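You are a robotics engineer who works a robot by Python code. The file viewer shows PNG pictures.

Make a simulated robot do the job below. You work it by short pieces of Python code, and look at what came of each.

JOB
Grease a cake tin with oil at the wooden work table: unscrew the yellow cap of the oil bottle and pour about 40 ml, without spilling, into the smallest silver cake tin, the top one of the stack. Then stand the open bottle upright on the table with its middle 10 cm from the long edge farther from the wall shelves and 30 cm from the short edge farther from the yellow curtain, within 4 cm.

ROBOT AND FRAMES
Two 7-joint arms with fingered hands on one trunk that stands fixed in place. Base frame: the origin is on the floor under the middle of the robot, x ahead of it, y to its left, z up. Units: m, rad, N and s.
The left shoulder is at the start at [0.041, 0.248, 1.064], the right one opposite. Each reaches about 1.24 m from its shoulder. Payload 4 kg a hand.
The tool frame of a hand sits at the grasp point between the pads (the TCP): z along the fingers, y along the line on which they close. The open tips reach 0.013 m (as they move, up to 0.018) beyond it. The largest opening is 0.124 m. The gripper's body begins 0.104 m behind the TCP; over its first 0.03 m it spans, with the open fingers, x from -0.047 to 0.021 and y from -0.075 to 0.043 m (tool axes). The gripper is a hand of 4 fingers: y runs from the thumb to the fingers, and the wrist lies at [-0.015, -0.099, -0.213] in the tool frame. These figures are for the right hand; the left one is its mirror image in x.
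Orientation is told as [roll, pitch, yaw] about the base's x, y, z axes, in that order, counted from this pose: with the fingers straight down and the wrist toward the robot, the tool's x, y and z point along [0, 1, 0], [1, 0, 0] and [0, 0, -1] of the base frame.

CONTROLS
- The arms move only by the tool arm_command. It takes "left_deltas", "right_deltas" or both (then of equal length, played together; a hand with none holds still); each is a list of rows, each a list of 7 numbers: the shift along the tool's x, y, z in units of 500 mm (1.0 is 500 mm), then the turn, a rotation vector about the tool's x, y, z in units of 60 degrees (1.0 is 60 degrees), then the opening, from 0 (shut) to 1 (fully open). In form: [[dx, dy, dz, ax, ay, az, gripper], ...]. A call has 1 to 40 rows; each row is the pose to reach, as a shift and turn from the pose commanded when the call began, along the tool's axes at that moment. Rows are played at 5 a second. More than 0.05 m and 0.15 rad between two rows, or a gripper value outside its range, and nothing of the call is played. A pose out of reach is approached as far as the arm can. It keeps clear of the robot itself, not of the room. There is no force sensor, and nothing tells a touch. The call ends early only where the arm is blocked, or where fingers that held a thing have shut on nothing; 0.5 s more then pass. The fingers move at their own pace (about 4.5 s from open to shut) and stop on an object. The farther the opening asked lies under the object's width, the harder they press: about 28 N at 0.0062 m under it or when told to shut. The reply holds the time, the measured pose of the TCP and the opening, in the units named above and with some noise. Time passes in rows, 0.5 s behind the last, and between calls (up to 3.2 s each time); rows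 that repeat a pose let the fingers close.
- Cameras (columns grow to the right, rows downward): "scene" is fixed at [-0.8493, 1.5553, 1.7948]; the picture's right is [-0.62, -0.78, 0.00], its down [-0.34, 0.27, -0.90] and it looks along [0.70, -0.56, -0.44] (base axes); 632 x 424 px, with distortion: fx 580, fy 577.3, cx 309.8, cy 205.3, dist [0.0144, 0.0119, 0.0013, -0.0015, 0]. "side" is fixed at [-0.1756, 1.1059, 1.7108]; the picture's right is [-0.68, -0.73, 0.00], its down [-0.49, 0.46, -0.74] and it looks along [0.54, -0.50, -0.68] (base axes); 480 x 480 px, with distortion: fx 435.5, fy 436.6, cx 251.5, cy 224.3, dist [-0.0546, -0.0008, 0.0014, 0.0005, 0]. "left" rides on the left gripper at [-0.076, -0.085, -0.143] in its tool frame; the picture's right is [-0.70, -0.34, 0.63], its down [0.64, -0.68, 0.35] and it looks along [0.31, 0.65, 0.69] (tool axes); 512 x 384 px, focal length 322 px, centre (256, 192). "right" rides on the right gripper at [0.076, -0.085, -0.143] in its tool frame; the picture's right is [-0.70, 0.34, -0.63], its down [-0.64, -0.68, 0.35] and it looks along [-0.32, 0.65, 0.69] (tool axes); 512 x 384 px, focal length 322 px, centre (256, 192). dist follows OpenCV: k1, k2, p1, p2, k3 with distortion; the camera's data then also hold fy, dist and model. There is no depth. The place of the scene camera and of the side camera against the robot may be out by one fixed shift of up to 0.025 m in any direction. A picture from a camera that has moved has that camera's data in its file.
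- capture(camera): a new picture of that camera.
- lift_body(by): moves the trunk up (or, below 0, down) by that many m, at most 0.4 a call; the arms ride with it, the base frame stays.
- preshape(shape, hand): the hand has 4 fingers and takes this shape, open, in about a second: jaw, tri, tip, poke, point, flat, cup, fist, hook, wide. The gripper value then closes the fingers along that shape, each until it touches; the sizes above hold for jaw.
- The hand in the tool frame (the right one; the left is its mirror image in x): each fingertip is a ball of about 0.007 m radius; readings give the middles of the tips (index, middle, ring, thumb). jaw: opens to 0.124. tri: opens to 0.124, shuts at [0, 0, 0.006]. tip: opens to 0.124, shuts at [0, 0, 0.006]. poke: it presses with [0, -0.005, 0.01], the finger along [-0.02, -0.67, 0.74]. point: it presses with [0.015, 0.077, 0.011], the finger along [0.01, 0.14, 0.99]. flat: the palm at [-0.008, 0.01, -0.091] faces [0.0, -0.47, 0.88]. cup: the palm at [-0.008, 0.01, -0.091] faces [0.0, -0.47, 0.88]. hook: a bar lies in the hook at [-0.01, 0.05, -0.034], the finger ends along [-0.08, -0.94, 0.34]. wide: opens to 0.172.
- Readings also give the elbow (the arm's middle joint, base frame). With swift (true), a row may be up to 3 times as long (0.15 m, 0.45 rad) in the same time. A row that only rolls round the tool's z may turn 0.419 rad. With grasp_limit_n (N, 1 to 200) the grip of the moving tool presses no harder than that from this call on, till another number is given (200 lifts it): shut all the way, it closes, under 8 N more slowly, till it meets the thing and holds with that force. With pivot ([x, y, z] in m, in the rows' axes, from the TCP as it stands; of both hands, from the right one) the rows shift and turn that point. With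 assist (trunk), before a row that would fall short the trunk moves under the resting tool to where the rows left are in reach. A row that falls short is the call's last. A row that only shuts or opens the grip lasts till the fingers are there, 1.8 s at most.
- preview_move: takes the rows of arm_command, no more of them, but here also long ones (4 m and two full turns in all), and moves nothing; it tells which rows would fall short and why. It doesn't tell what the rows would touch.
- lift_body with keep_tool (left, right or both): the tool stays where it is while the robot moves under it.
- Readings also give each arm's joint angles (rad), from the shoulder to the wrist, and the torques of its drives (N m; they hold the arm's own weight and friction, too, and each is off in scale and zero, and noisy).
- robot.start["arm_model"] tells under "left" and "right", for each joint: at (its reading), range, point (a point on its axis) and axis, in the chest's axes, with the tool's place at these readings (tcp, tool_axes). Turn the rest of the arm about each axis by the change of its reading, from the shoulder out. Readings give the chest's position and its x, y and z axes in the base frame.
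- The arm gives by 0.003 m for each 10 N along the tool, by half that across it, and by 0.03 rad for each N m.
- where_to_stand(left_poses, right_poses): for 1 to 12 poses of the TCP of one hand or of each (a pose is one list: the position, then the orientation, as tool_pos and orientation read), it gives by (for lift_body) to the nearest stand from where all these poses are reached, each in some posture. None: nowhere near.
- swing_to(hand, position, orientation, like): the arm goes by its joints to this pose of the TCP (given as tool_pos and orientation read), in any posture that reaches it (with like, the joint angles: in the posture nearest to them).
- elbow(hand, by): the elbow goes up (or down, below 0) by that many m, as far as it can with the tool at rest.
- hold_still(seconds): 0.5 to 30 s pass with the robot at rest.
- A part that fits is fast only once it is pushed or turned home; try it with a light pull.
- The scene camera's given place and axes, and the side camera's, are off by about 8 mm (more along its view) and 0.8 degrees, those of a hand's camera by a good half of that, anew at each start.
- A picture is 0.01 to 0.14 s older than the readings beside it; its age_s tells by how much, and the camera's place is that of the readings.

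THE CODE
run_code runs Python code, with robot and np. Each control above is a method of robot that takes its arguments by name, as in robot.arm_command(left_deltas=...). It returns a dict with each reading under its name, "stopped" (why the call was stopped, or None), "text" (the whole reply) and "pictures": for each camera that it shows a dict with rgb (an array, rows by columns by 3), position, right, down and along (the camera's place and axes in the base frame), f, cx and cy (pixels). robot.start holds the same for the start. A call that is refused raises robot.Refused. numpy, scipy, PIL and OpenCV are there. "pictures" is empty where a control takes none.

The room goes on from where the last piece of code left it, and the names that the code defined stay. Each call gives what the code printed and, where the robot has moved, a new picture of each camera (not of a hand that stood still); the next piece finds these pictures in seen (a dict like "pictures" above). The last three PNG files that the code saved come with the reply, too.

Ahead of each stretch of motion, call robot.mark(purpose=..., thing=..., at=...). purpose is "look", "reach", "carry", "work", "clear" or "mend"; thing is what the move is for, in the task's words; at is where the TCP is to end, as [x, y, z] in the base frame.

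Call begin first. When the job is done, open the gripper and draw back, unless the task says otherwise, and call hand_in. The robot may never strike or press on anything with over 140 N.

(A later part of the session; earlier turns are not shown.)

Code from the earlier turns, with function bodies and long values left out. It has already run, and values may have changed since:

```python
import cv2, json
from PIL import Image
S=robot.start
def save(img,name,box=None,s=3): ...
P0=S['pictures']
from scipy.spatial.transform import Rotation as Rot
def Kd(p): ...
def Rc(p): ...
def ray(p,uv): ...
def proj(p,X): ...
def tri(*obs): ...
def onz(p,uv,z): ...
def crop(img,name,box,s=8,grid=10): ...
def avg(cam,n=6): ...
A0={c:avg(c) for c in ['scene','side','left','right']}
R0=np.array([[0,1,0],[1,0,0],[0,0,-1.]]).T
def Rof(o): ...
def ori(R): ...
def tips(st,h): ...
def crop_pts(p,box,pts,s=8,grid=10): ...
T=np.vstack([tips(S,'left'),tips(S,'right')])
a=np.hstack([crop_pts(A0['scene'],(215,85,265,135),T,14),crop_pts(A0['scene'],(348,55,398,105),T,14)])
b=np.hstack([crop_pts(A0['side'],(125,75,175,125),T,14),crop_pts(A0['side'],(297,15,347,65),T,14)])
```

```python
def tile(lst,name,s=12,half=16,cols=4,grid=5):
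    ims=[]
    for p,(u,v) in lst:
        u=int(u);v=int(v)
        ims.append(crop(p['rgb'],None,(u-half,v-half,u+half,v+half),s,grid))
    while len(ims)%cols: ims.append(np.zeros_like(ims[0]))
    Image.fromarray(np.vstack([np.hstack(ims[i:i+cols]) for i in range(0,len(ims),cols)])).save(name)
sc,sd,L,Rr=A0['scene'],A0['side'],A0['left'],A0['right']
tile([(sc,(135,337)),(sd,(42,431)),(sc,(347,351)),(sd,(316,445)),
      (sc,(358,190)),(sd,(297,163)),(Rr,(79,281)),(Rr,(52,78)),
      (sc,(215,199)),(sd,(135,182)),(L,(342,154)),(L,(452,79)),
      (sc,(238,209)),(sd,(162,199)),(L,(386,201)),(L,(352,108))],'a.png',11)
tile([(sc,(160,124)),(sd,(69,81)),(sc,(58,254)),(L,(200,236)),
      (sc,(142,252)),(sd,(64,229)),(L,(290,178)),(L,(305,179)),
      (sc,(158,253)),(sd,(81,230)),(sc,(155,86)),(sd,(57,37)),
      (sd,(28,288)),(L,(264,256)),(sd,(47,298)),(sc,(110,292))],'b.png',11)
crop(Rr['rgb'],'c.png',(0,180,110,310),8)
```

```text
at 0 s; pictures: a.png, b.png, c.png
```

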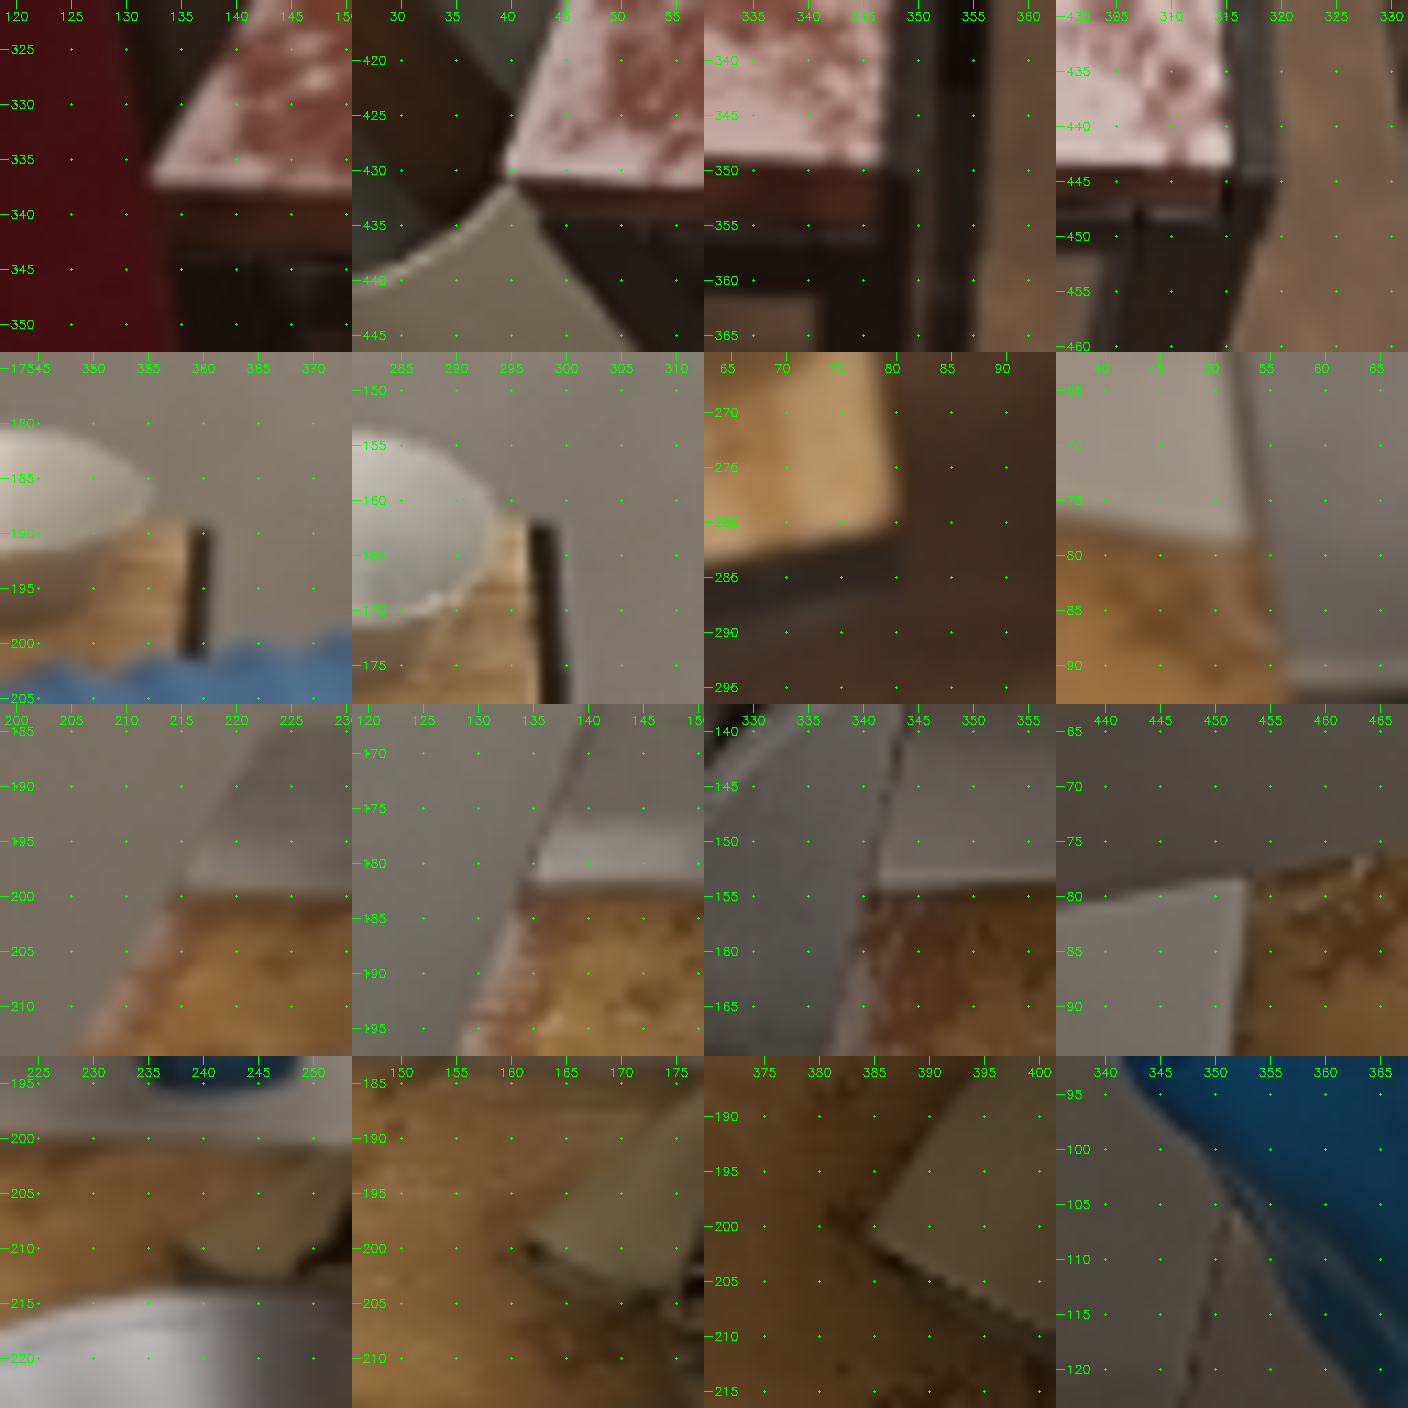

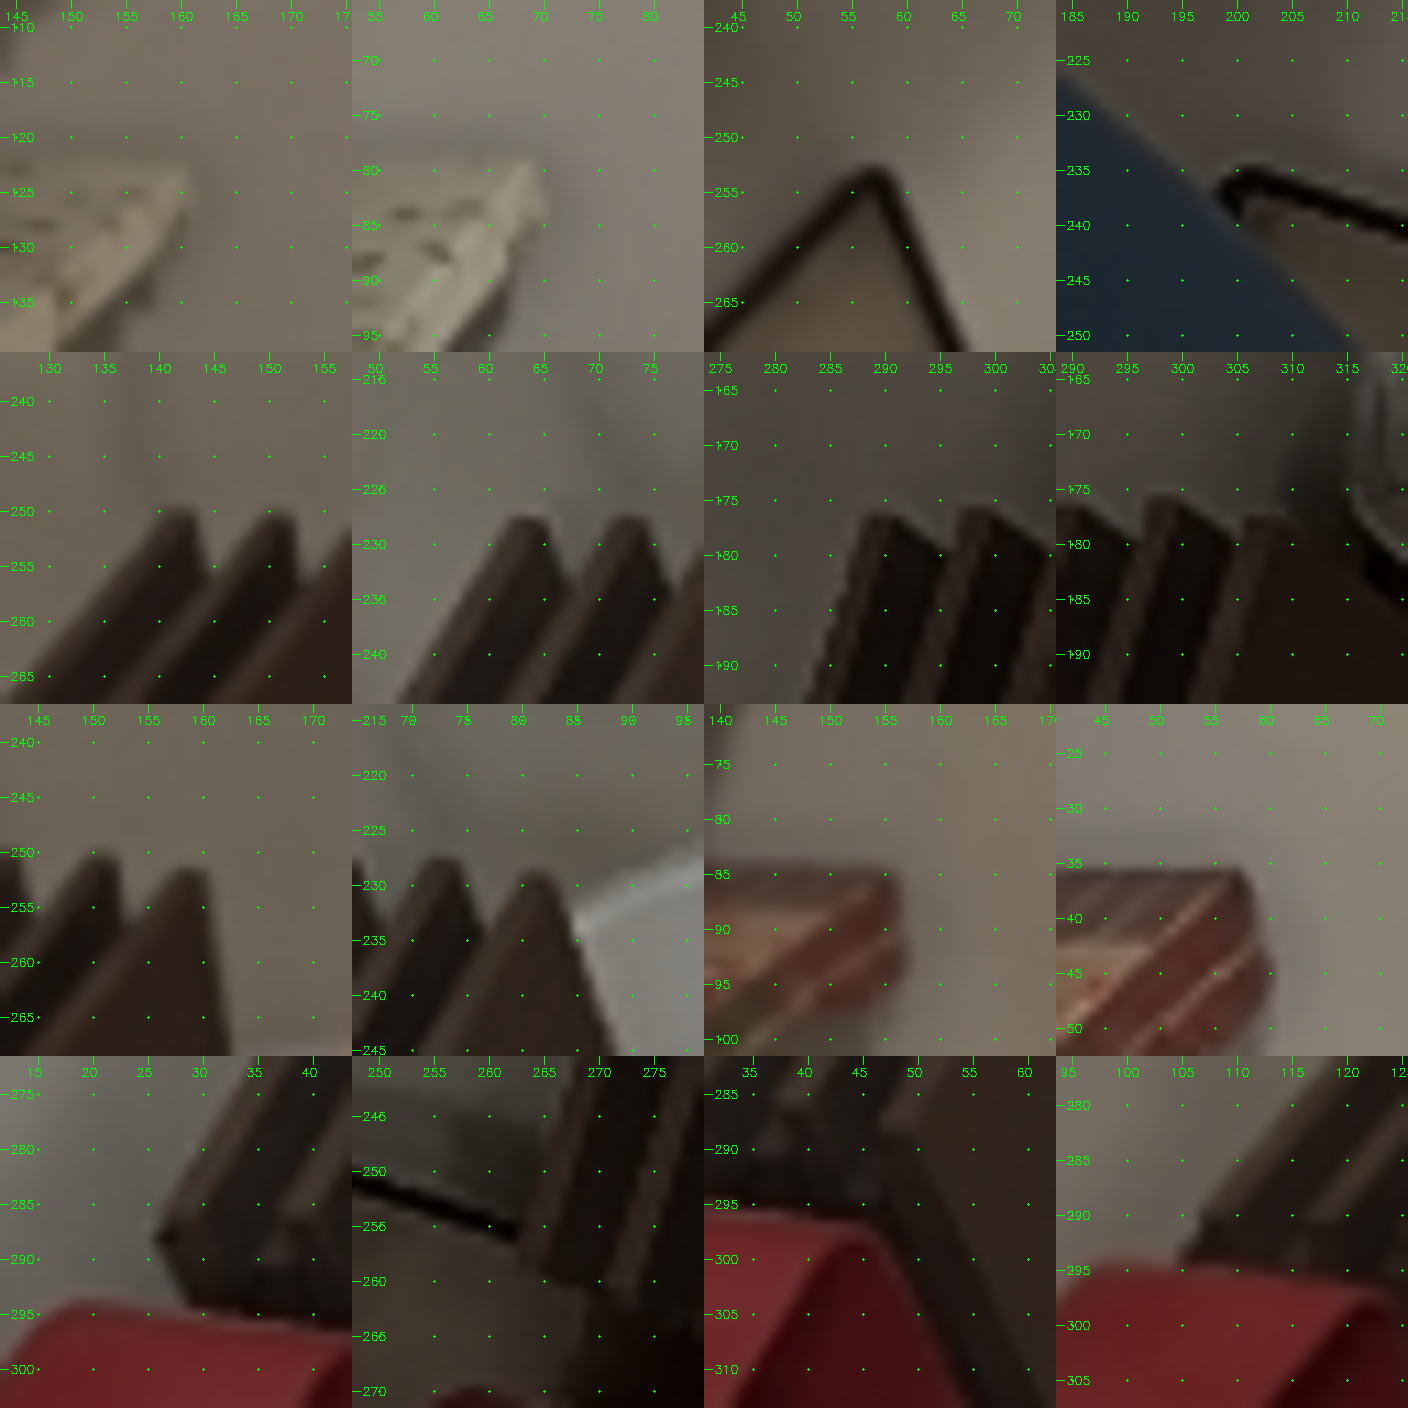

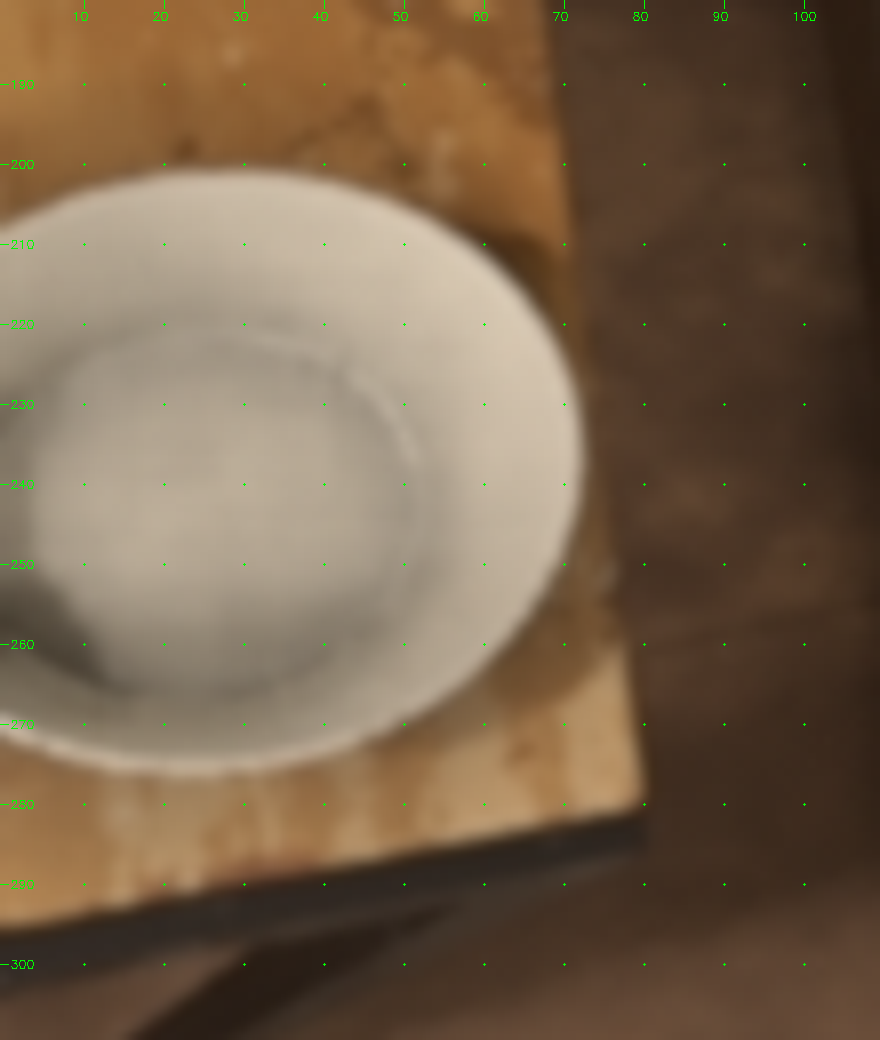

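```python
from scipy.optimize import least_squares
CAMS=['scene','side','left','right']
CORR={c:np.zeros(6) for c in CAMS}
def cor(p,c,x=None):
    x=CORR[c] if x is None else x
    q=dict(p); R=Rc(p); U,_,Vt=np.linalg.svd(R); R=U@Vt
    q['position']=np.array(p['position'])+R.T@x[:3]
    R2=Rot.from_rotvec(x[3:]).as_matrix()@R
    q['right'],q['down'],q['along']=R2; return q
# average hand-camera pose over readings
def avg(cam,n=8):
    ps=[robot.capture(camera=cam)['pictures'][cam] for _ in range(n)]
    p=dict(ps[-1]); p['rgb']=np.mean([q['rgb'].astype(float) for q in ps],0).round().astype(np.uint8)
    for k in ['position','right','down','along']: p[k]=np.mean([q[k] for q in ps],0)
    return p
A0={c:avg(c) for c in CAMS}
r=robot.capture(camera='left'); print(r.keys())
KN=[] # cam, pic, uv, X, sigma
for i,uv in zip([0,1,2,4,5,6,7],[(242.5,117.6),(237.7,118.8),(233.1,118.3),(359.4,83.9),(362.7,83.3),(366.0,81.3),(388.4,90.3)]): KN.append(('scene',A0['scene'],uv,T[i],0.6))
for i,uv in zip([0,1,2,4,5,6,7],[(159.0,102.7),(152.8,105.2),(146.3,105.4),(303.1,40.8),(306.9,39.5),(310.7,36.5),(341.9,51.9)]): KN.append(('side',A0['side'],uv,T[i],0.6))
for i,uv in zip([0,1,2],[(255.8,178.8),(238.4,194.3),(217.6,206.2)]): KN.append(('left',A0['left'],uv,T[i],1.2))
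for i,uv in zip([4,5,6],[(270.3,174.2),(286.5,189.5),(306.6,201.5)]): KN.append(('right',A0['right'],uv,T[i],1.2))
KN.append(('scene',A0['scene'],(297.7,226.7),np.array(S['left_elbow']),2.5))
KN.append(('side',A0['side'],(245.3,275.8),np.array(S['left_elbow']),2.5))
FE={
 'cNL':[('scene',(132.2,337.3)),('side',(39.4,430.7))],
 'cNR':[('scene',(346.7,349.8)),('side',(315.7,443.8))],
 'cFR':[('scene',(358.6,189.2)),('side',(296.5,161.8)),('right',(80.1,280.2))],
 'pap1':[('scene',(215.2,199.2)),('side',(135.0,181.6)),('left',(341.3,154.3))],
 'pap2':[('left',(452.8,78.2)),('right',(52.8,79.2))],
 'cloth':[('scene',(237.5,209.3)),('side',(161.3,198.6)),('left',(384.6,200.8))],
 'shelf':[('scene',(160.8,122.7)),('side',(69.0,79.2))],
 'tray':[('scene',(57.0,253.6)),('left',(200.0,235.6))],
 'b1':[('scene',(142.0,249.8)),('side',(63.2,227.6)),('left',(289.3,176.2))],
 'b2':[('scene',(150.8,250.3)),('side',(72.5,227.7)),('left',(298.0,175.7))],
 'b3':[('scene',(158.6,251.5)),('side',(81.2,228.6)),('left',(306.8,177.4))],
 'sh2':[('scene',(155.7,84.6)),('side',(57.5,35.6))],
 'cap':[('scene',(303.0,145.6)),('side',(238.3,129.4))],
}
FE={k:[(c,A0[c],uv) for c,uv in v] for k,v in FE.items()}
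ONTABLE=['cNL','cNR','cFR']
def BA(verbose=True):
    names=list(FE)
    X0=np.array([tri(*[(cor(p,c),uv) for c,p,uv in FE[n]])[0] for n in names])
    def res(x):
        cx={c:x[6*i:6*i+6] for i,c in enumerate(CAMS)}; X=dict(zip(names,x[24:].reshape(-1,3))); r=[]
        for c in CAMS:
            r+=list(cx[c]/(np.array([.012]*3+[.009]*3) if c in('scene','side') else np.array([.003,.003,.004]+[.005]*3)))
        for c,p,uv,Xk,s in KN: r+=list((proj(cor(p,c,cx[c]),Xk)-uv)/s)
        for n in names:
            for c,p,uv in FE[n]: r+=list((proj(cor(p,c,cx[c]),X[n])-uv)/0.6)
        zm=np.mean([X[n][2] for n in ONTABLE])
        r+=[(X[n][2]-zm)/0.0007 for n in ONTABLE]+[(X[n][2]-zm-0.002)/0.002 for n in['pap1','pap2']]
        a=X['cNL']-X['cNR'];b=X['cFR']-X['cNR'];r.append(a@b/np.linalg.norm(a)/np.linalg.norm(b)/0.003)
        return np.array(r)
    s=least_squares(res,np.r_[np.concatenate([CORR[c] for c in CAMS]),X0.ravel()],loss='soft_l1',f_scale=2)
    for i,c in enumerate(CAMS): CORR[c]=s.x[6*i:6*i+6]
    sdv=np.sqrt(np.diag(np.linalg.inv(s.jac.T@s.jac)))[24:].reshape(-1,3)
    X=dict(zip(names,s.x[24:].reshape(-1,3)))
    if verbose:
        print(s.cost,len(s.fun),np.abs(s.fun).max()); print({c:CORR[c].round(4).tolist() for c in CAMS})
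        for n,e in zip(names,sdv): print(n,X[n].round(4),e.round(4))
    return X
X=BA()
print(np.linalg.norm(X['cNL']-X['cNR']),np.linalg.norm(X['cFR']-X['cNR']))
```

```text
dict_keys(['stopped', 'text', 'taken', 'pictures'])
10.196170615079826 138 2.0204103395948905
{'scene': [-0.0039, -0.0081, 0.0014, 0.0029, 0.0015, -0.0143], 'side': [-0.0062, -0.0113, 0.0029, -0.0027, 0.001, 0.0038], 'left': [-0.0061, -0.0001, 0.0012, 0.0006, 0.0039, 0.0039], 'right': [-0.0016, 0.0027, -0.0013, 0.005, 0.0021, 0.0031]}
cNL [0.3796 1.1771 0.8403] [0.003  0.0021 0.0027]
cNR [-0.0079  0.7867  0.8403] [0.0026 0.0023 0.0027]
cFR [0.6741 0.1098 0.8403] [0.0024 0.0023 0.0026]
pap1 [0.9574 0.596  0.8428] [0.0034 0.0018 0.0029]
pap2 [0.9227 0.3647 0.8425] [0.0032 0.0024 0.0031]
cloth [0.8071 0.5891 0.8554] [0.0027 0.0016 0.0032]
shelf [1.5701 0.5072 0.9796] [0.0338 0.013  0.0135]
tray [1.2051 1.1373 0.6971] [0.0065 0.0038 0.0052]
b1 [1.2601 0.7995 0.5566] [0.0075 0.003  0.0067]
b2 [1.2354 0.7721 0.5556] [0.0072 0.003  0.0066]
b3 [1.2051 0.75   0.5556] [0.0069 0.0029 0.0065]
sh2 [1.5726 0.5053 1.1541] [0.0382 0.0146 0.0119]
cap [0.6239 0.4226 1.1141] [0.0107 0.0089 0.007 ]
0.5500838451498328 0.9608384722072492
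at 0 s; pictures: none, as the robot has not moved
```

```python
ZT=0.840
C0=X['cFR'].copy(); U=X['cNR']-C0; U[2]=0; U/=np.linalg.norm(U); V=np.array([U[1],-U[0],0]); print(U,V)
def tb(P): d=np.array(P)-C0; return np.array([d@U,d@V,P[2]-ZT])
def bt(u,v,h=0): P=C0+u*U+v*V; P[2]=ZT+h; return P
def topview(p,z=0,ur=(-0.1,1.05),vr=(-0.1,0.65),res=0.001):
    us=np.arange(*ur,res); vs=np.arange(vr[1],vr[0],-res)
    G=C0[None,None]+us[:,None,None]*U+vs[None,:,None]*V; G[...,2]=ZT+z
    uv=proj(p,G.reshape(-1,3)).reshape(len(us),len(vs),2).astype(np.float32)
    im=cv2.remap(p['rgb'],uv[...,0],uv[...,1],cv2.INTER_CUBIC)
    for u in np.arange(0,1.01,.1):
        for v in np.arange(0,.6,.1): cv2.circle(im,(int((vr[1]-v)/res),int((u-ur[0])/res)),2,(0,255,0),-1)
    return im
Image.fromarray(np.hstack([topview(cor(A0[c],c)) for c in ['side','left']])).save('a.png')
crop(A0['scene']['rgb'],'b.png',(0,220,160,424),6,20)
crop(np.clip(A0['left']['rgb']*1.8,0,255),'c.png',(0,270,330,384),5,20)
```

```text
[-0.70976686  0.70443666  0.        ] [0.70443666 0.70976686 0.        ]
at 0 s; pictures: a.png, b.png, c.png
```

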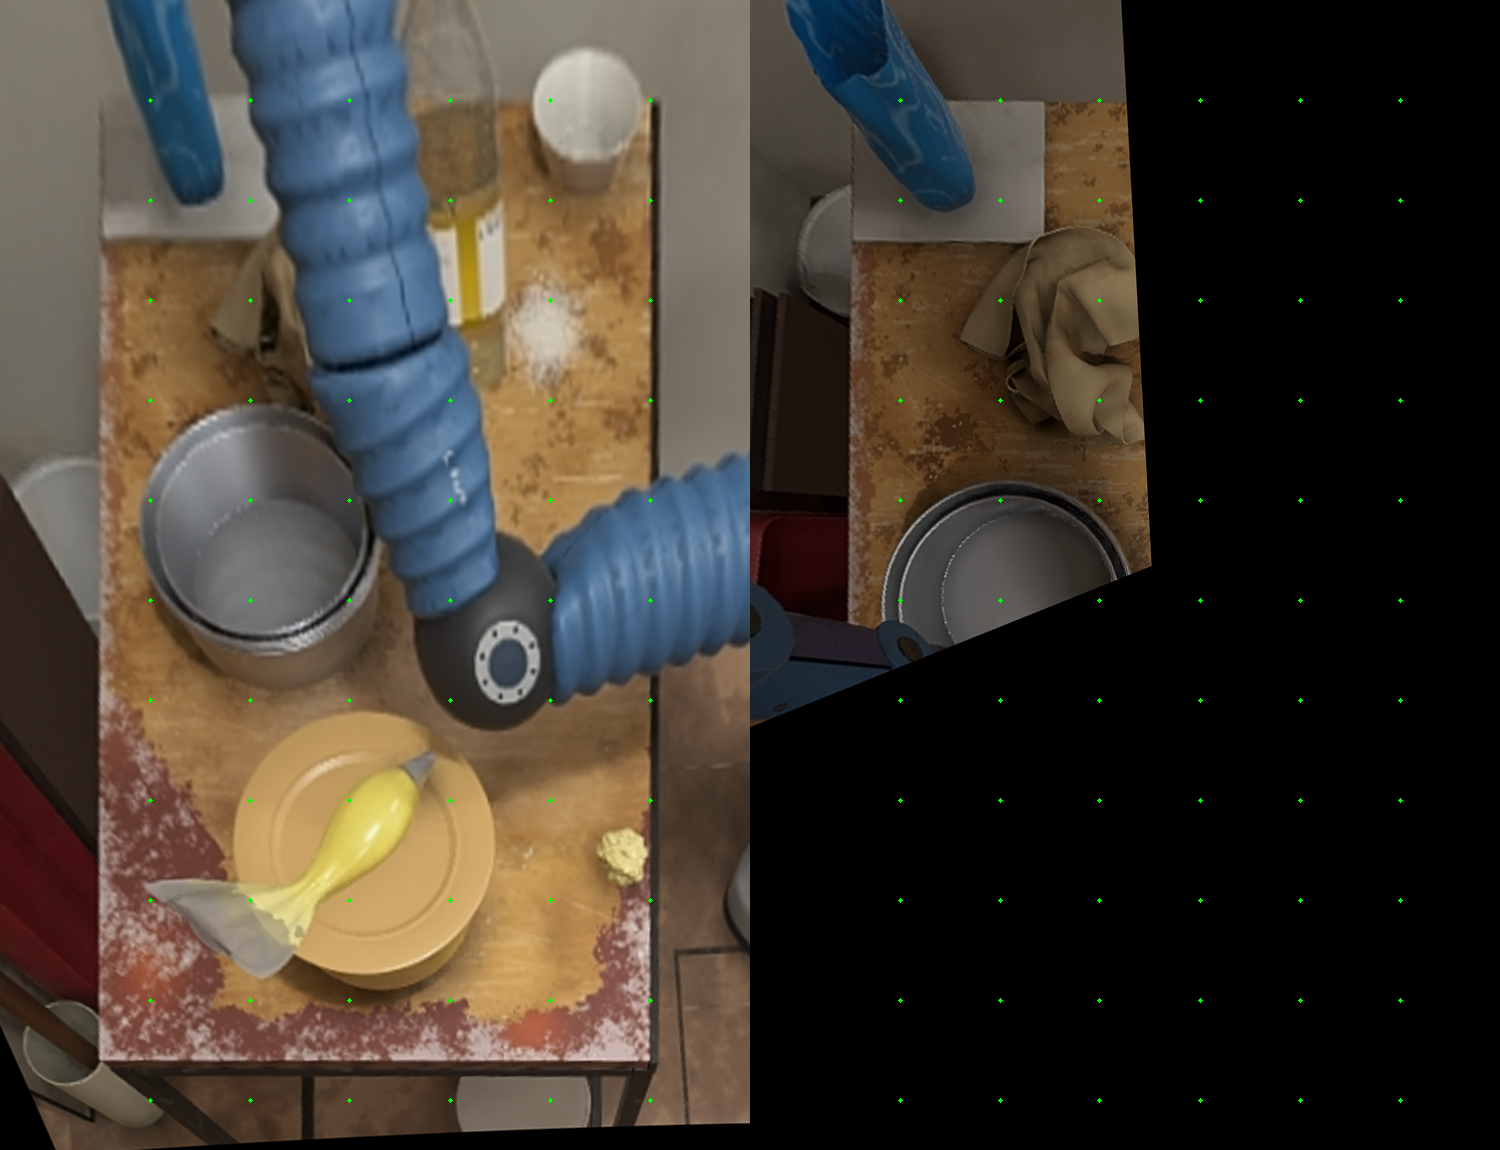

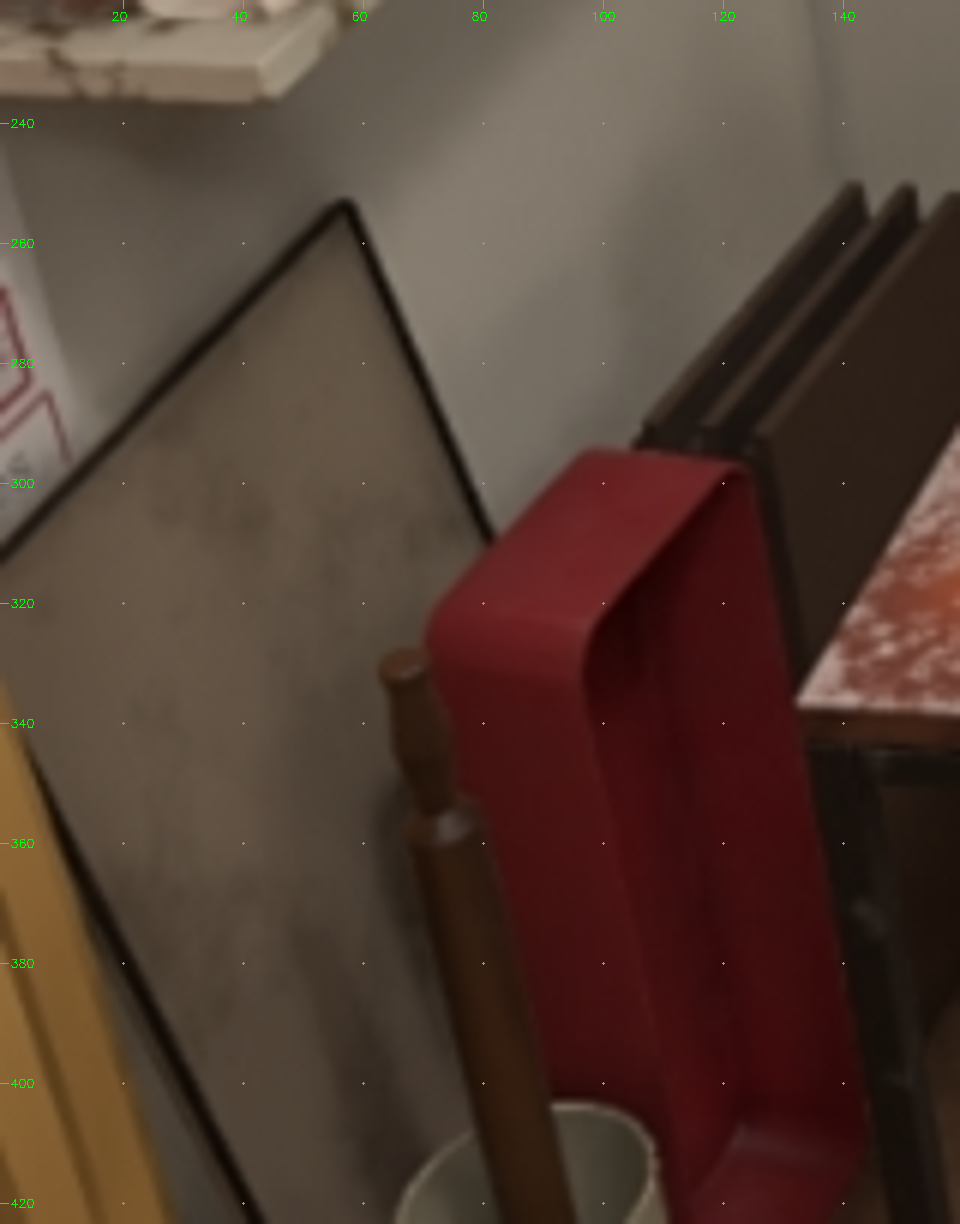

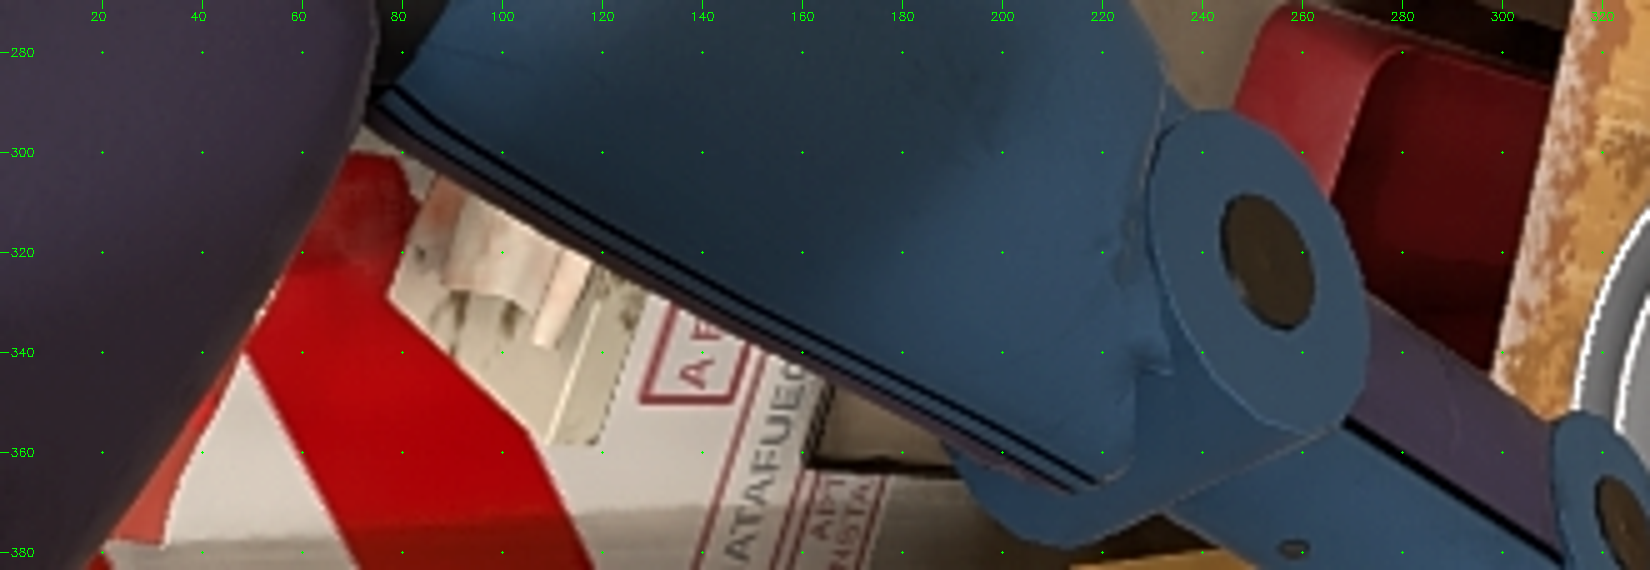

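```python
AM=S['arm_model']
def fk(h,q,chest=None):
    m=AM[h]; cp,ca=chest if chest else (np.array(S['chest position']),np.array(S['chest axes']).T)
    R=np.eye(3);t=np.zeros(3);pts=[];axs=[]
    for i in range(7):
        p=np.array(m['point'][i]);a=np.array(m['axis'][i]);a=a/np.linalg.norm(a)
        pts.append(cp+ca@(R@p+t));axs.append(ca@R@a)
        Ri=cv2.Rodrigues(a*(q[i]-m['at'][i]))[0]
        t=t+R@(p-Ri@p);R=R@Ri
    return cp+ca@(R@np.array(m['tcp'])+t), ca@R@np.array(m['tool_axes']).T, np.array(pts),np.array(axs)
for h in['left','right']:
    p,R,pts,axs=fk(h,S[h+'_joint angles']);print(p,pts.round(3),R.T@axs[6])
# circle fit
def fitcircle(obs,x0):
    def res(x):
        r=[]
        for p,uvs in obs:
            for uv in uvs:
                P=onz(p,uv,x[2]); r.append(np.linalg.norm(P[:2]-x[:2])-x[3])
        return r
    s=least_squares(res,x0); return s.x,np.std(s.fun)
cs={c:cor(A0[c],c) for c in CAMS}
tin=fitcircle([(cs['side'],[(128.3,247),(170,220),(202.5,243),(162,272.5),(140,228.5),(190,224.5),(140,267),(190,264)]),
 (cs['scene'],[(207.8,233),(240,215.3),(270.3,229),(240,245.5)]),
 (cs['left'],[(384,294.5),(324.5,350),(340,314),(440,313),(472,360)])],[.58,.72,.92,.1])
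print('tin',tin,tb(tin[0][:3]))
plate=fitcircle([(cs['side'],[(128.5,350),(190,296.7),(242,343),(185,396)]),(cs['scene'],[(209,275),(255,251.3),(294,273),(250,298)])],[.3,.86,.97,.11])
print('plate',plate,tb(plate[0][:3]))
bowl=fitcircle([(cs['side'],[(263.2,162),(278,153.3),(293.7,162.5),(278,171.3)]),(cs['scene'],[(327.5,186),(341,180.3),(355.3,186),(341,191.8)]),(cs['right'],[(27,200.5),(72.5,237),(24,276.5),(0,208),(0,271)])],[.67,.2,.88,.05])
print('bowl',bowl,tb(bowl[0][:3]))
print('wall',[tb(onz(cs['scene'],uv,0)) for uv in[(360,310),(620,324)]],[tb(onz(cs['right'],uv,0)) for uv in[(84,70),(127,380)]])
print('bottle foot',tb(onz(cs['side'],(245,215),ZT)),tb(X['cap']))
r=robot.preview_move(left_deltas=[[-0.4,0,0.1,0,0,0,1]]);print(r)
```

```text
[0.60319549 0.62420673 1.25325703] [[0.041 0.163 1.063]
 [0.041 0.248 1.063]
 [0.104 0.391 1.051]
 [0.268 0.718 1.053]
 [0.354 0.714 1.186]
 [0.503 0.638 1.466]
 [0.536 0.639 1.422]] [ 8.58259910e-05 -6.01725458e-01 -7.98664340e-01]
[0.62151686 0.08348582 1.26550804] [[ 0.041 -0.163  1.063]
 [ 0.041 -0.248  1.063]
 [ 0.164 -0.301  1.144]
 [ 0.456 -0.39   1.345]
 [ 0.497 -0.249  1.402]
 [ 0.521  0.068  1.478]
 [ 0.555  0.068  1.434]] [-8.64061185e-05  6.01729162e-01  7.98696445e-01]
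tin (array([0.58012852, 0.71989449, 0.90997038, 0.09828285]), np.float64(0.002459787065942943)) [0.49644822 0.36681429 0.06997038]
plate (array([0.27825325, 0.87124494, 0.95871532, 0.11308738]), np.float64(0.0006781029498418395)) [0.81732608 0.26158581 0.11871532]
bowl (array([0.67510124, 0.20184385, 0.88090665, 0.05275433]), np.float64(0.0009185291712826055)) [0.06410587 0.06602138 0.04090665]
wall [array([-0.34273119, -0.01578323, -0.84      ]), array([-0.34628227, -1.28202923, -0.84      ])] [array([-0.33382891,  1.05858781, -0.84      ]), array([-0.31749125, -0.32182764, -0.84      ])]
bottle foot [ 2.93218256e-01  1.68732775e-01 -1.11022302e-16] [0.2560003  0.18662937 0.27411916]
{'stopped': None, 'text': 'every row is in reach\nleft fingertips at the last pose, as now bent (base frame): [[0.677, 0.42, 1.194], [0.677, 0.437, 1.194], [0.678, 0.454, 1.199], [0.539, 0.428, 1.198]]', 'every row is in reach': '', 'left fingertips at the last pose, as now bent (base frame)': [[0.677, 0.42, 1.194], [0.677, 0.437, 1.194], [0.678, 0.454, 1.199], [0.539, 0.428, 1.198]], 'pictures': {}}
at 0 s; pictures: scene, side
```

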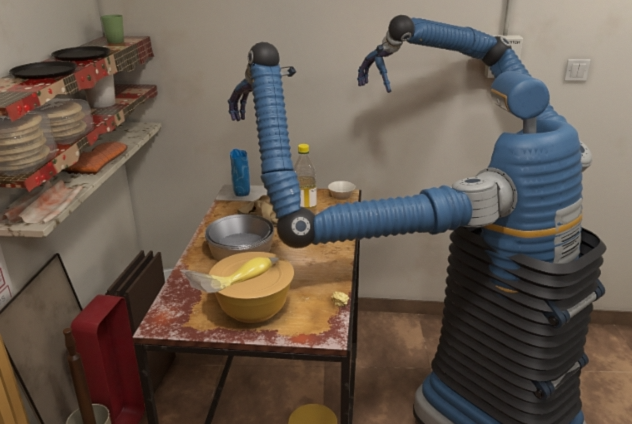

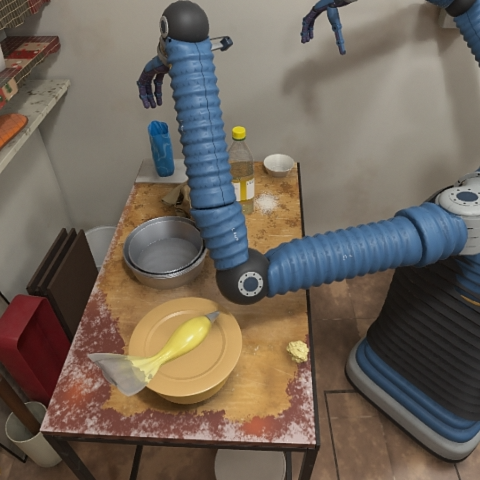

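```python
from scipy.spatial.transform import Slerp
ST=dict(S)
def chest(st=None):
    st=st or ST; return np.array(st['chest position']),np.array(st['chest axes']).T
TOFF={}
for h in['left','right']:
    p,R,_,_=fk(h,S[h+'_joint angles']); TOFF[h]=R.T@(np.array(S[h+'_tool_pos'])-p)
def ik(h,q,P,R,ch=None,it=30):
    q=np.array(q,float); rg=np.array(AM[h]['range']); ch=ch or chest()
    for _ in range(it):
        p,Rk,pts,axs=fk(h,q,ch); p=p+Rk@TOFF[h]
        e=np.r_[P-p,0.3*Rot.from_matrix(R@Rk.T).as_rotvec()]
        if np.linalg.norm(e)<3e-4: break
        J=np.vstack([np.cross(axs,p-pts).T,0.3*axs.T]); w=np.ones(7)
        for k in range(3):
            Jw=J*w; dq=w*(Jw.T@np.linalg.solve(Jw@Jw.T+1e-4*np.eye(6),e))
            bad=((q+dq>rg[:,1]-.02)&(dq>0))|((q+dq<rg[:,0]+.02)&(dq<0))
            if not bad.any(): break
            w[bad]=0
        q=np.clip(q+dq*min(1,0.2/max(1e-9,np.abs(dq).max())),rg[:,0],rg[:,1])
    return q,np.linalg.norm(e),pts
def sim(h,poses,q=None,ch=None,every=3):
    q=ST[h+'_joint angles'] if q is None else q
    for i,(P,R,*_) in enumerate(poses):
        q,e,pts=ik(h,q,np.array(P),R,ch)
        if every and (i%every==0 or i==len(poses)-1): print(i,'err %.3f'%e,q.round(2),'elb',pts[3].round(2),tb(pts[3]).round(2),'wr',tb(pts[5]).round(2))
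    return q
def pose(h,st=None):
    st=st or ST; return np.array(st[h+'_tool_pos']),Rof(st[h+'_orientation'])
def seg(a,b,n=None,dp=0.035,dr=0.12,ease=False):
    ang=Rot.from_matrix(b[1]@a[1].T).magnitude()
    n=n or max(1,int(np.ceil((1.5 if ease else 1)*max(np.linalg.norm(np.array(b[0])-a[0])/dp,ang/dr))))
    sl=Slerp([0,1],Rot.from_matrix([a[1],b[1]])); out=[]
    for i in range(1,n+1):
        s=i/n
        if ease: s=min(1,s*s*(3-2*s))
        out.append((np.array(a[0])*(1-s)+np.array(b[0])*s,sl(s).as_matrix()))
    return out
def rows(start,poses,g):
    P,R=start; g=np.broadcast_to(g,(len(poses),))
    return [[float(x) for x in np.r_[R.T@(np.array(p[0])-P)/0.5,Rot.from_matrix(R.T@p[1]).as_rotvec()/(np.pi/3),gg]] for p,gg in zip(poses,g)]
def down(yaw): return Rof([0,0,np.radians(yaw)])
cap=X['cap']+[0,0,-0.005]
for yaw0 in [-120]:
    print('to',yaw0)
    q=sim('left',seg(pose('left'),(cap+[0,0,.06],down(yaw0))),every=4)
    q=sim('left',[(cap,down(y)) for y in range(yaw0,200,5)],q,every=4)
```

```text
to -120
0 err 0.000 [ 1.51  1.14 -0.34  1.67  1.34 -1.98  0.19] elb [0.27 0.72 1.05] [0.71 0.15 0.21] wr [0.49 0.26 0.62]
4 err 0.000 [ 1.46  1.08 -0.29  1.65  1.57 -1.98 -0.09] elb [0.29 0.7  1.03] [0.69 0.15 0.19] wr [0.47 0.27 0.6 ]
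8 err 0.000 [ 1.47  1.05 -0.36  1.62  1.82 -1.99 -0.37] elb [0.31 0.69 1.03] [0.67 0.16 0.19] wr [0.43 0.29 0.59]
12 err 0.000 [ 1.58  1.05 -0.6   1.58  2.09 -1.99 -0.69] elb [0.32 0.69 1.05] [0.66 0.16 0.21] wr [0.37 0.3  0.57]
16 err 0.000 [ 1.84  1.07 -1.06  1.56  2.34 -1.99 -1.09] elb [0.32 0.69 1.11] [0.66 0.16 0.27] wr [0.29 0.29 0.55]
17 err 0.000 [ 1.95  1.06 -1.22  1.55  2.4  -1.99 -1.21] elb [0.31 0.69 1.14] [0.66 0.16 0.3 ] wr [0.27 0.29 0.55]
0 err 0.000 [ 1.87  1.11 -1.24  1.62  2.37 -1.92 -1.27] elb [0.3  0.7  1.11] [0.68 0.15 0.27] wr [0.27 0.29 0.49]
4 err 0.000 [ 1.89  1.18 -1.26  1.69  2.3  -1.73 -1.01] elb [0.27 0.72 1.11] [0.72 0.14 0.27] wr [0.31 0.28 0.49]
8 err 0.000 [ 1.91  1.24 -1.27  1.77  2.2  -1.55 -0.72] elb [0.24 0.73 1.11] [0.75 0.13 0.27] wr [0.34 0.25 0.49]
12 err 0.000 [ 1.95  1.29 -1.29  1.86  2.04 -1.43 -0.38] elb [0.21 0.74 1.11] [0.77 0.12 0.27] wr [0.35 0.22 0.49]
16 err 0.000 [ 1.99  1.32 -1.32  1.94  1.84 -1.37 -0.01] elb [0.2  0.74 1.11] [0.78 0.11 0.27] wr [0.36 0.19 0.49]
20 err 0.000 [ 2.02  1.32 -1.34  2.01  1.63 -1.4   0.39] elb [0.2  0.74 1.12] [0.79 0.11 0.28] wr [0.35 0.15 0.49]
24 err 0.000 [ 2.05  1.29 -1.37  2.06  1.45 -1.52  0.77] elb [0.21 0.74 1.13] [0.77 0.12 0.29] wr [0.34 0.12 0.49]
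28 err 0.000 [ 2.08  1.24 -1.4   2.08  1.32 -1.7   1.11] elb [0.23 0.73 1.14] [0.75 0.13 0.3 ] wr [0.31 0.1  0.49]
32 err 0.000 [ 2.1   1.17 -1.43  2.07  1.26 -1.9   1.43] elb [0.26 0.71 1.15] [0.72 0.14 0.31] wr [0.27 0.08 0.49]
36 err 0.000 [ 2.42  1.09 -1.85  2.02  1.37 -1.95  1.79] elb [0.26 0.69 1.23] [0.71 0.12 0.39] wr [0.24 0.08 0.49]
40 err 0.000 [ 2.61  0.97 -2.13  1.96  1.54 -1.98  2.12] elb [0.26 0.66 1.3 ] [0.68 0.1  0.46] wr [0.2  0.1  0.49]
44 err 0.000 [ 2.73  0.85 -2.35  1.87  1.75 -1.98  2.42] elb [0.26 0.62 1.36] [0.65 0.07 0.52] wr [0.18 0.12 0.49]
48 err 0.000 [ 2.77  0.74 -2.5   1.78  1.98 -1.97  2.69] elb [0.26 0.58 1.39] [0.62 0.05 0.55] wr [0.16 0.15 0.49]
52 err 0.023 [ 2.75  0.71 -2.54  1.69  2.15 -1.99  2.9 ] elb [0.28 0.57 1.4 ] [0.61 0.05 0.56] wr [0.15 0.19 0.49]
56 err 0.104 [ 2.7   0.72 -2.54  1.55  2.24 -1.99  2.9 ] elb [0.29 0.58 1.38] [0.6  0.06 0.54] wr [0.16 0.26 0.5 ]
60 err 0.187 [ 2.63  0.74 -2.54  1.4   2.33 -1.99  2.9 ] elb [0.31 0.58 1.36] [0.59 0.08 0.52] wr [0.18 0.32 0.49]
63 err 0.248 [ 2.58  0.75 -2.54  1.3   2.4  -1.99  2.9 ] elb [0.32 0.59 1.34] [0.59 0.09 0.5 ] wr [0.2  0.37 0.48]
at 0 s; pictures: none, as the robot has not moved
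```

```python
def side(psi,pitch=0):
    a=np.radians(psi); z=np.array([np.cos(a),np.sin(a),0]); x=np.array([0,0,1.]); 
    return np.array([x,np.cross(z,x),z]).T
def hd(a): a=np.radians(a); return np.array([np.cos(a),np.sin(a),0])
B0=np.array([0.62,0.425,ZT])
def pourpose(mouth,pdir,tilt,spin,mt=np.array([0.165,0,-0.02])):
    # pdir: heading the bottle tips to; spin: final downward pitch of tool z
    R=Rot.from_rotvec(hd(pdir+90)*np.radians(tilt)).as_matrix()@side(pdir-90+spin)
    return np.array(mouth)-R@mt,R
for psi,pdir,spin in [(55,110,35)]:
    Rg=side(psi); Pg=B0+[0,0,0.11]+0.02*Rg[:,2]
    pre=(Pg-0.11*Rg[:,2]+[0,0,0.02],Rg)
    path=seg(pose('right'),pre)+seg(pre,(Pg,Rg))
    q=sim('right',path,every=3)
    print('pour')
    pp=pourpose([0.58,0.72,0.99],pdir,85,spin)
    p2=seg((Pg,Rg),pp)
    q=sim('right',p2,q)
    print(pp[0],tb(pp[0]))
    print(robot.preview_move(right_deltas=rows(pose('right'),path+p2,1))['text'])
for y0 in[-150,-180,-210]:
    lp=[(pose('left')[0]*(1-s)+(cap+[0,0,.06])*s,down(y0*s)) for s in np.linspace(0,1,9)[1:]]+[(cap,down(y)) for y in range(y0,200,15)]
    print(y0,robot.preview_move(left_deltas=rows(pose('left'),lp,1))['text'])
```

```text
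0 err 0.000 [ 2.28  0.36 -1.41  1.78 -1.65  1.65 -1.64] elb [ 0.46 -0.4   1.33] [-0.21 -0.51  0.49] wr [ 0.09 -0.14  0.61]
3 err 0.000 [ 2.18  0.37 -1.42  1.98 -1.89  1.48 -1.19] elb [ 0.49 -0.4   1.29] [-0.23 -0.5   0.45] wr [ 0.12 -0.17  0.51]
6 err 0.000 [ 2.06  0.32 -1.49  2.13 -2.26  1.44 -0.7 ] elb [ 0.52 -0.38  1.23] [-0.23 -0.46  0.39] wr [ 0.16 -0.18  0.4 ]
9 err 0.000 [ 1.9   0.2  -1.59  2.18 -2.71  1.55 -0.28] elb [ 0.55 -0.31  1.15] [-0.21 -0.39  0.31] wr [ 0.22 -0.18  0.28]
12 err 0.000 [ 2.15 -0.1  -2.01  2.1  -2.84  1.64  0.53] elb [ 0.52 -0.16  1.26] [-0.08 -0.3   0.42] wr [ 0.29 -0.15  0.15]
15 err 0.000 [ 2.14 -0.28 -2.1   1.9  -2.83  1.63  0.72] elb [ 0.5  -0.08  1.25] [-0.01 -0.26  0.41] wr [ 0.32 -0.08  0.1 ]
17 err 0.000 [ 2.1  -0.33 -2.11  1.75 -2.84  1.55  0.69] elb [ 0.49 -0.05  1.23] [ 0.02 -0.24  0.39] wr [ 0.33 -0.03  0.09]
pour
0 err 0.000 [ 2.14 -0.36 -2.13  1.73 -2.8   1.53  0.6 ] elb [ 0.48 -0.04  1.24] [ 0.03 -0.24  0.4 ] wr [ 0.33 -0.02  0.09]
3 err 0.000 [ 2.1  -0.36 -2.07  1.66 -2.83  1.52  0.18] elb [ 0.49 -0.03  1.22] [ 0.03 -0.23  0.38] wr [0.35 0.   0.11]
6 err 0.004 [ 2.07 -0.37 -2.01  1.59 -2.84  1.49 -0.25] elb [ 0.49 -0.03  1.21] [ 0.03 -0.23  0.37] wr [0.37 0.03 0.13]
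9 err 0.022 [ 2.04 -0.37 -1.93  1.53 -2.84  1.43 -0.69] elb [ 0.49 -0.03  1.2 ] [ 0.03 -0.22  0.36] wr [0.38 0.05 0.17]
12 err 0.045 [ 2.01 -0.37 -1.86  1.48 -2.84  1.35 -1.12] elb [ 0.5  -0.03  1.19] [ 0.03 -0.22  0.35] wr [0.38 0.07 0.19]
[0.65127165 0.57208357 0.96419143] [0.34182976 0.31201882 0.12419143]
right hand would fall short: row 24, 25, 26, 27, 28, 29, 30, 31 (row 24: the arm would meet the robot's body; short by 0.004 m and 0.035 rad; no clear posture reaches the last pose from here; it does with the tool turned by [0.035, 0.192, 0.175] rad about the base axes; with assist the robot looks for a place from which the rows are in reach)
right fingertips at the last pose, as now bent (base frame): [[0.689, 0.589, 1.022], [0.695, 0.573, 1.02], [0.698, 0.555, 1.023], [0.611, 0.562, 0.911]]
-150 left hand would fall short: row 29, 30, 31, 32 (row 29: joint 3, 6, 7 at its end (1 is at the shoulder); short by 0.002 m and 0.14 rad; another posture of the arm reaches the last pose; with assist the robot looks for a place from which the rows are in reach)
left fingertips at the last pose, as now bent (base frame): [[0.555, 0.41, 1.106], [0.559, 0.394, 1.106], [0.563, 0.377, 1.111], [0.69, 0.438, 1.11]]
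-180 left hand would fall short: row 8, 9, 10, 31, 32, 33, 34 (row 8: joint 3, 6 at its end (1 is at the shoulder); short by 0.003 m and 0.96 rad; another posture of the arm reaches the last pose; with assist the robot looks for a place from which the rows are in reach)
left fingertips at the last pose, as now bent (base frame): [[0.555, 0.41, 1.106], [0.559, 0.394, 1.106], [0.563, 0.377, 1.111], [0.69, 0.438, 1.11]]
-210 left hand would fall short: row 6, 7, 8, 9, 10, 11, 12, 33, 34, 35, 36 (row 6: joint 3, 6 at its end (1 is at the shoulder); short by 0.009 m and 0.192 rad; another posture of the arm reaches the last pose; with assist the robot looks for a place from which the rows are in reach)
left fingertips at the last pose, as now bent (base frame): [[0.555, 0.41, 1.106], [0.559, 0.394, 1.106], [0.563, 0.377, 1.111], [0.69, 0.438, 1.11]]
at 0 s; pictures: scene, side
```

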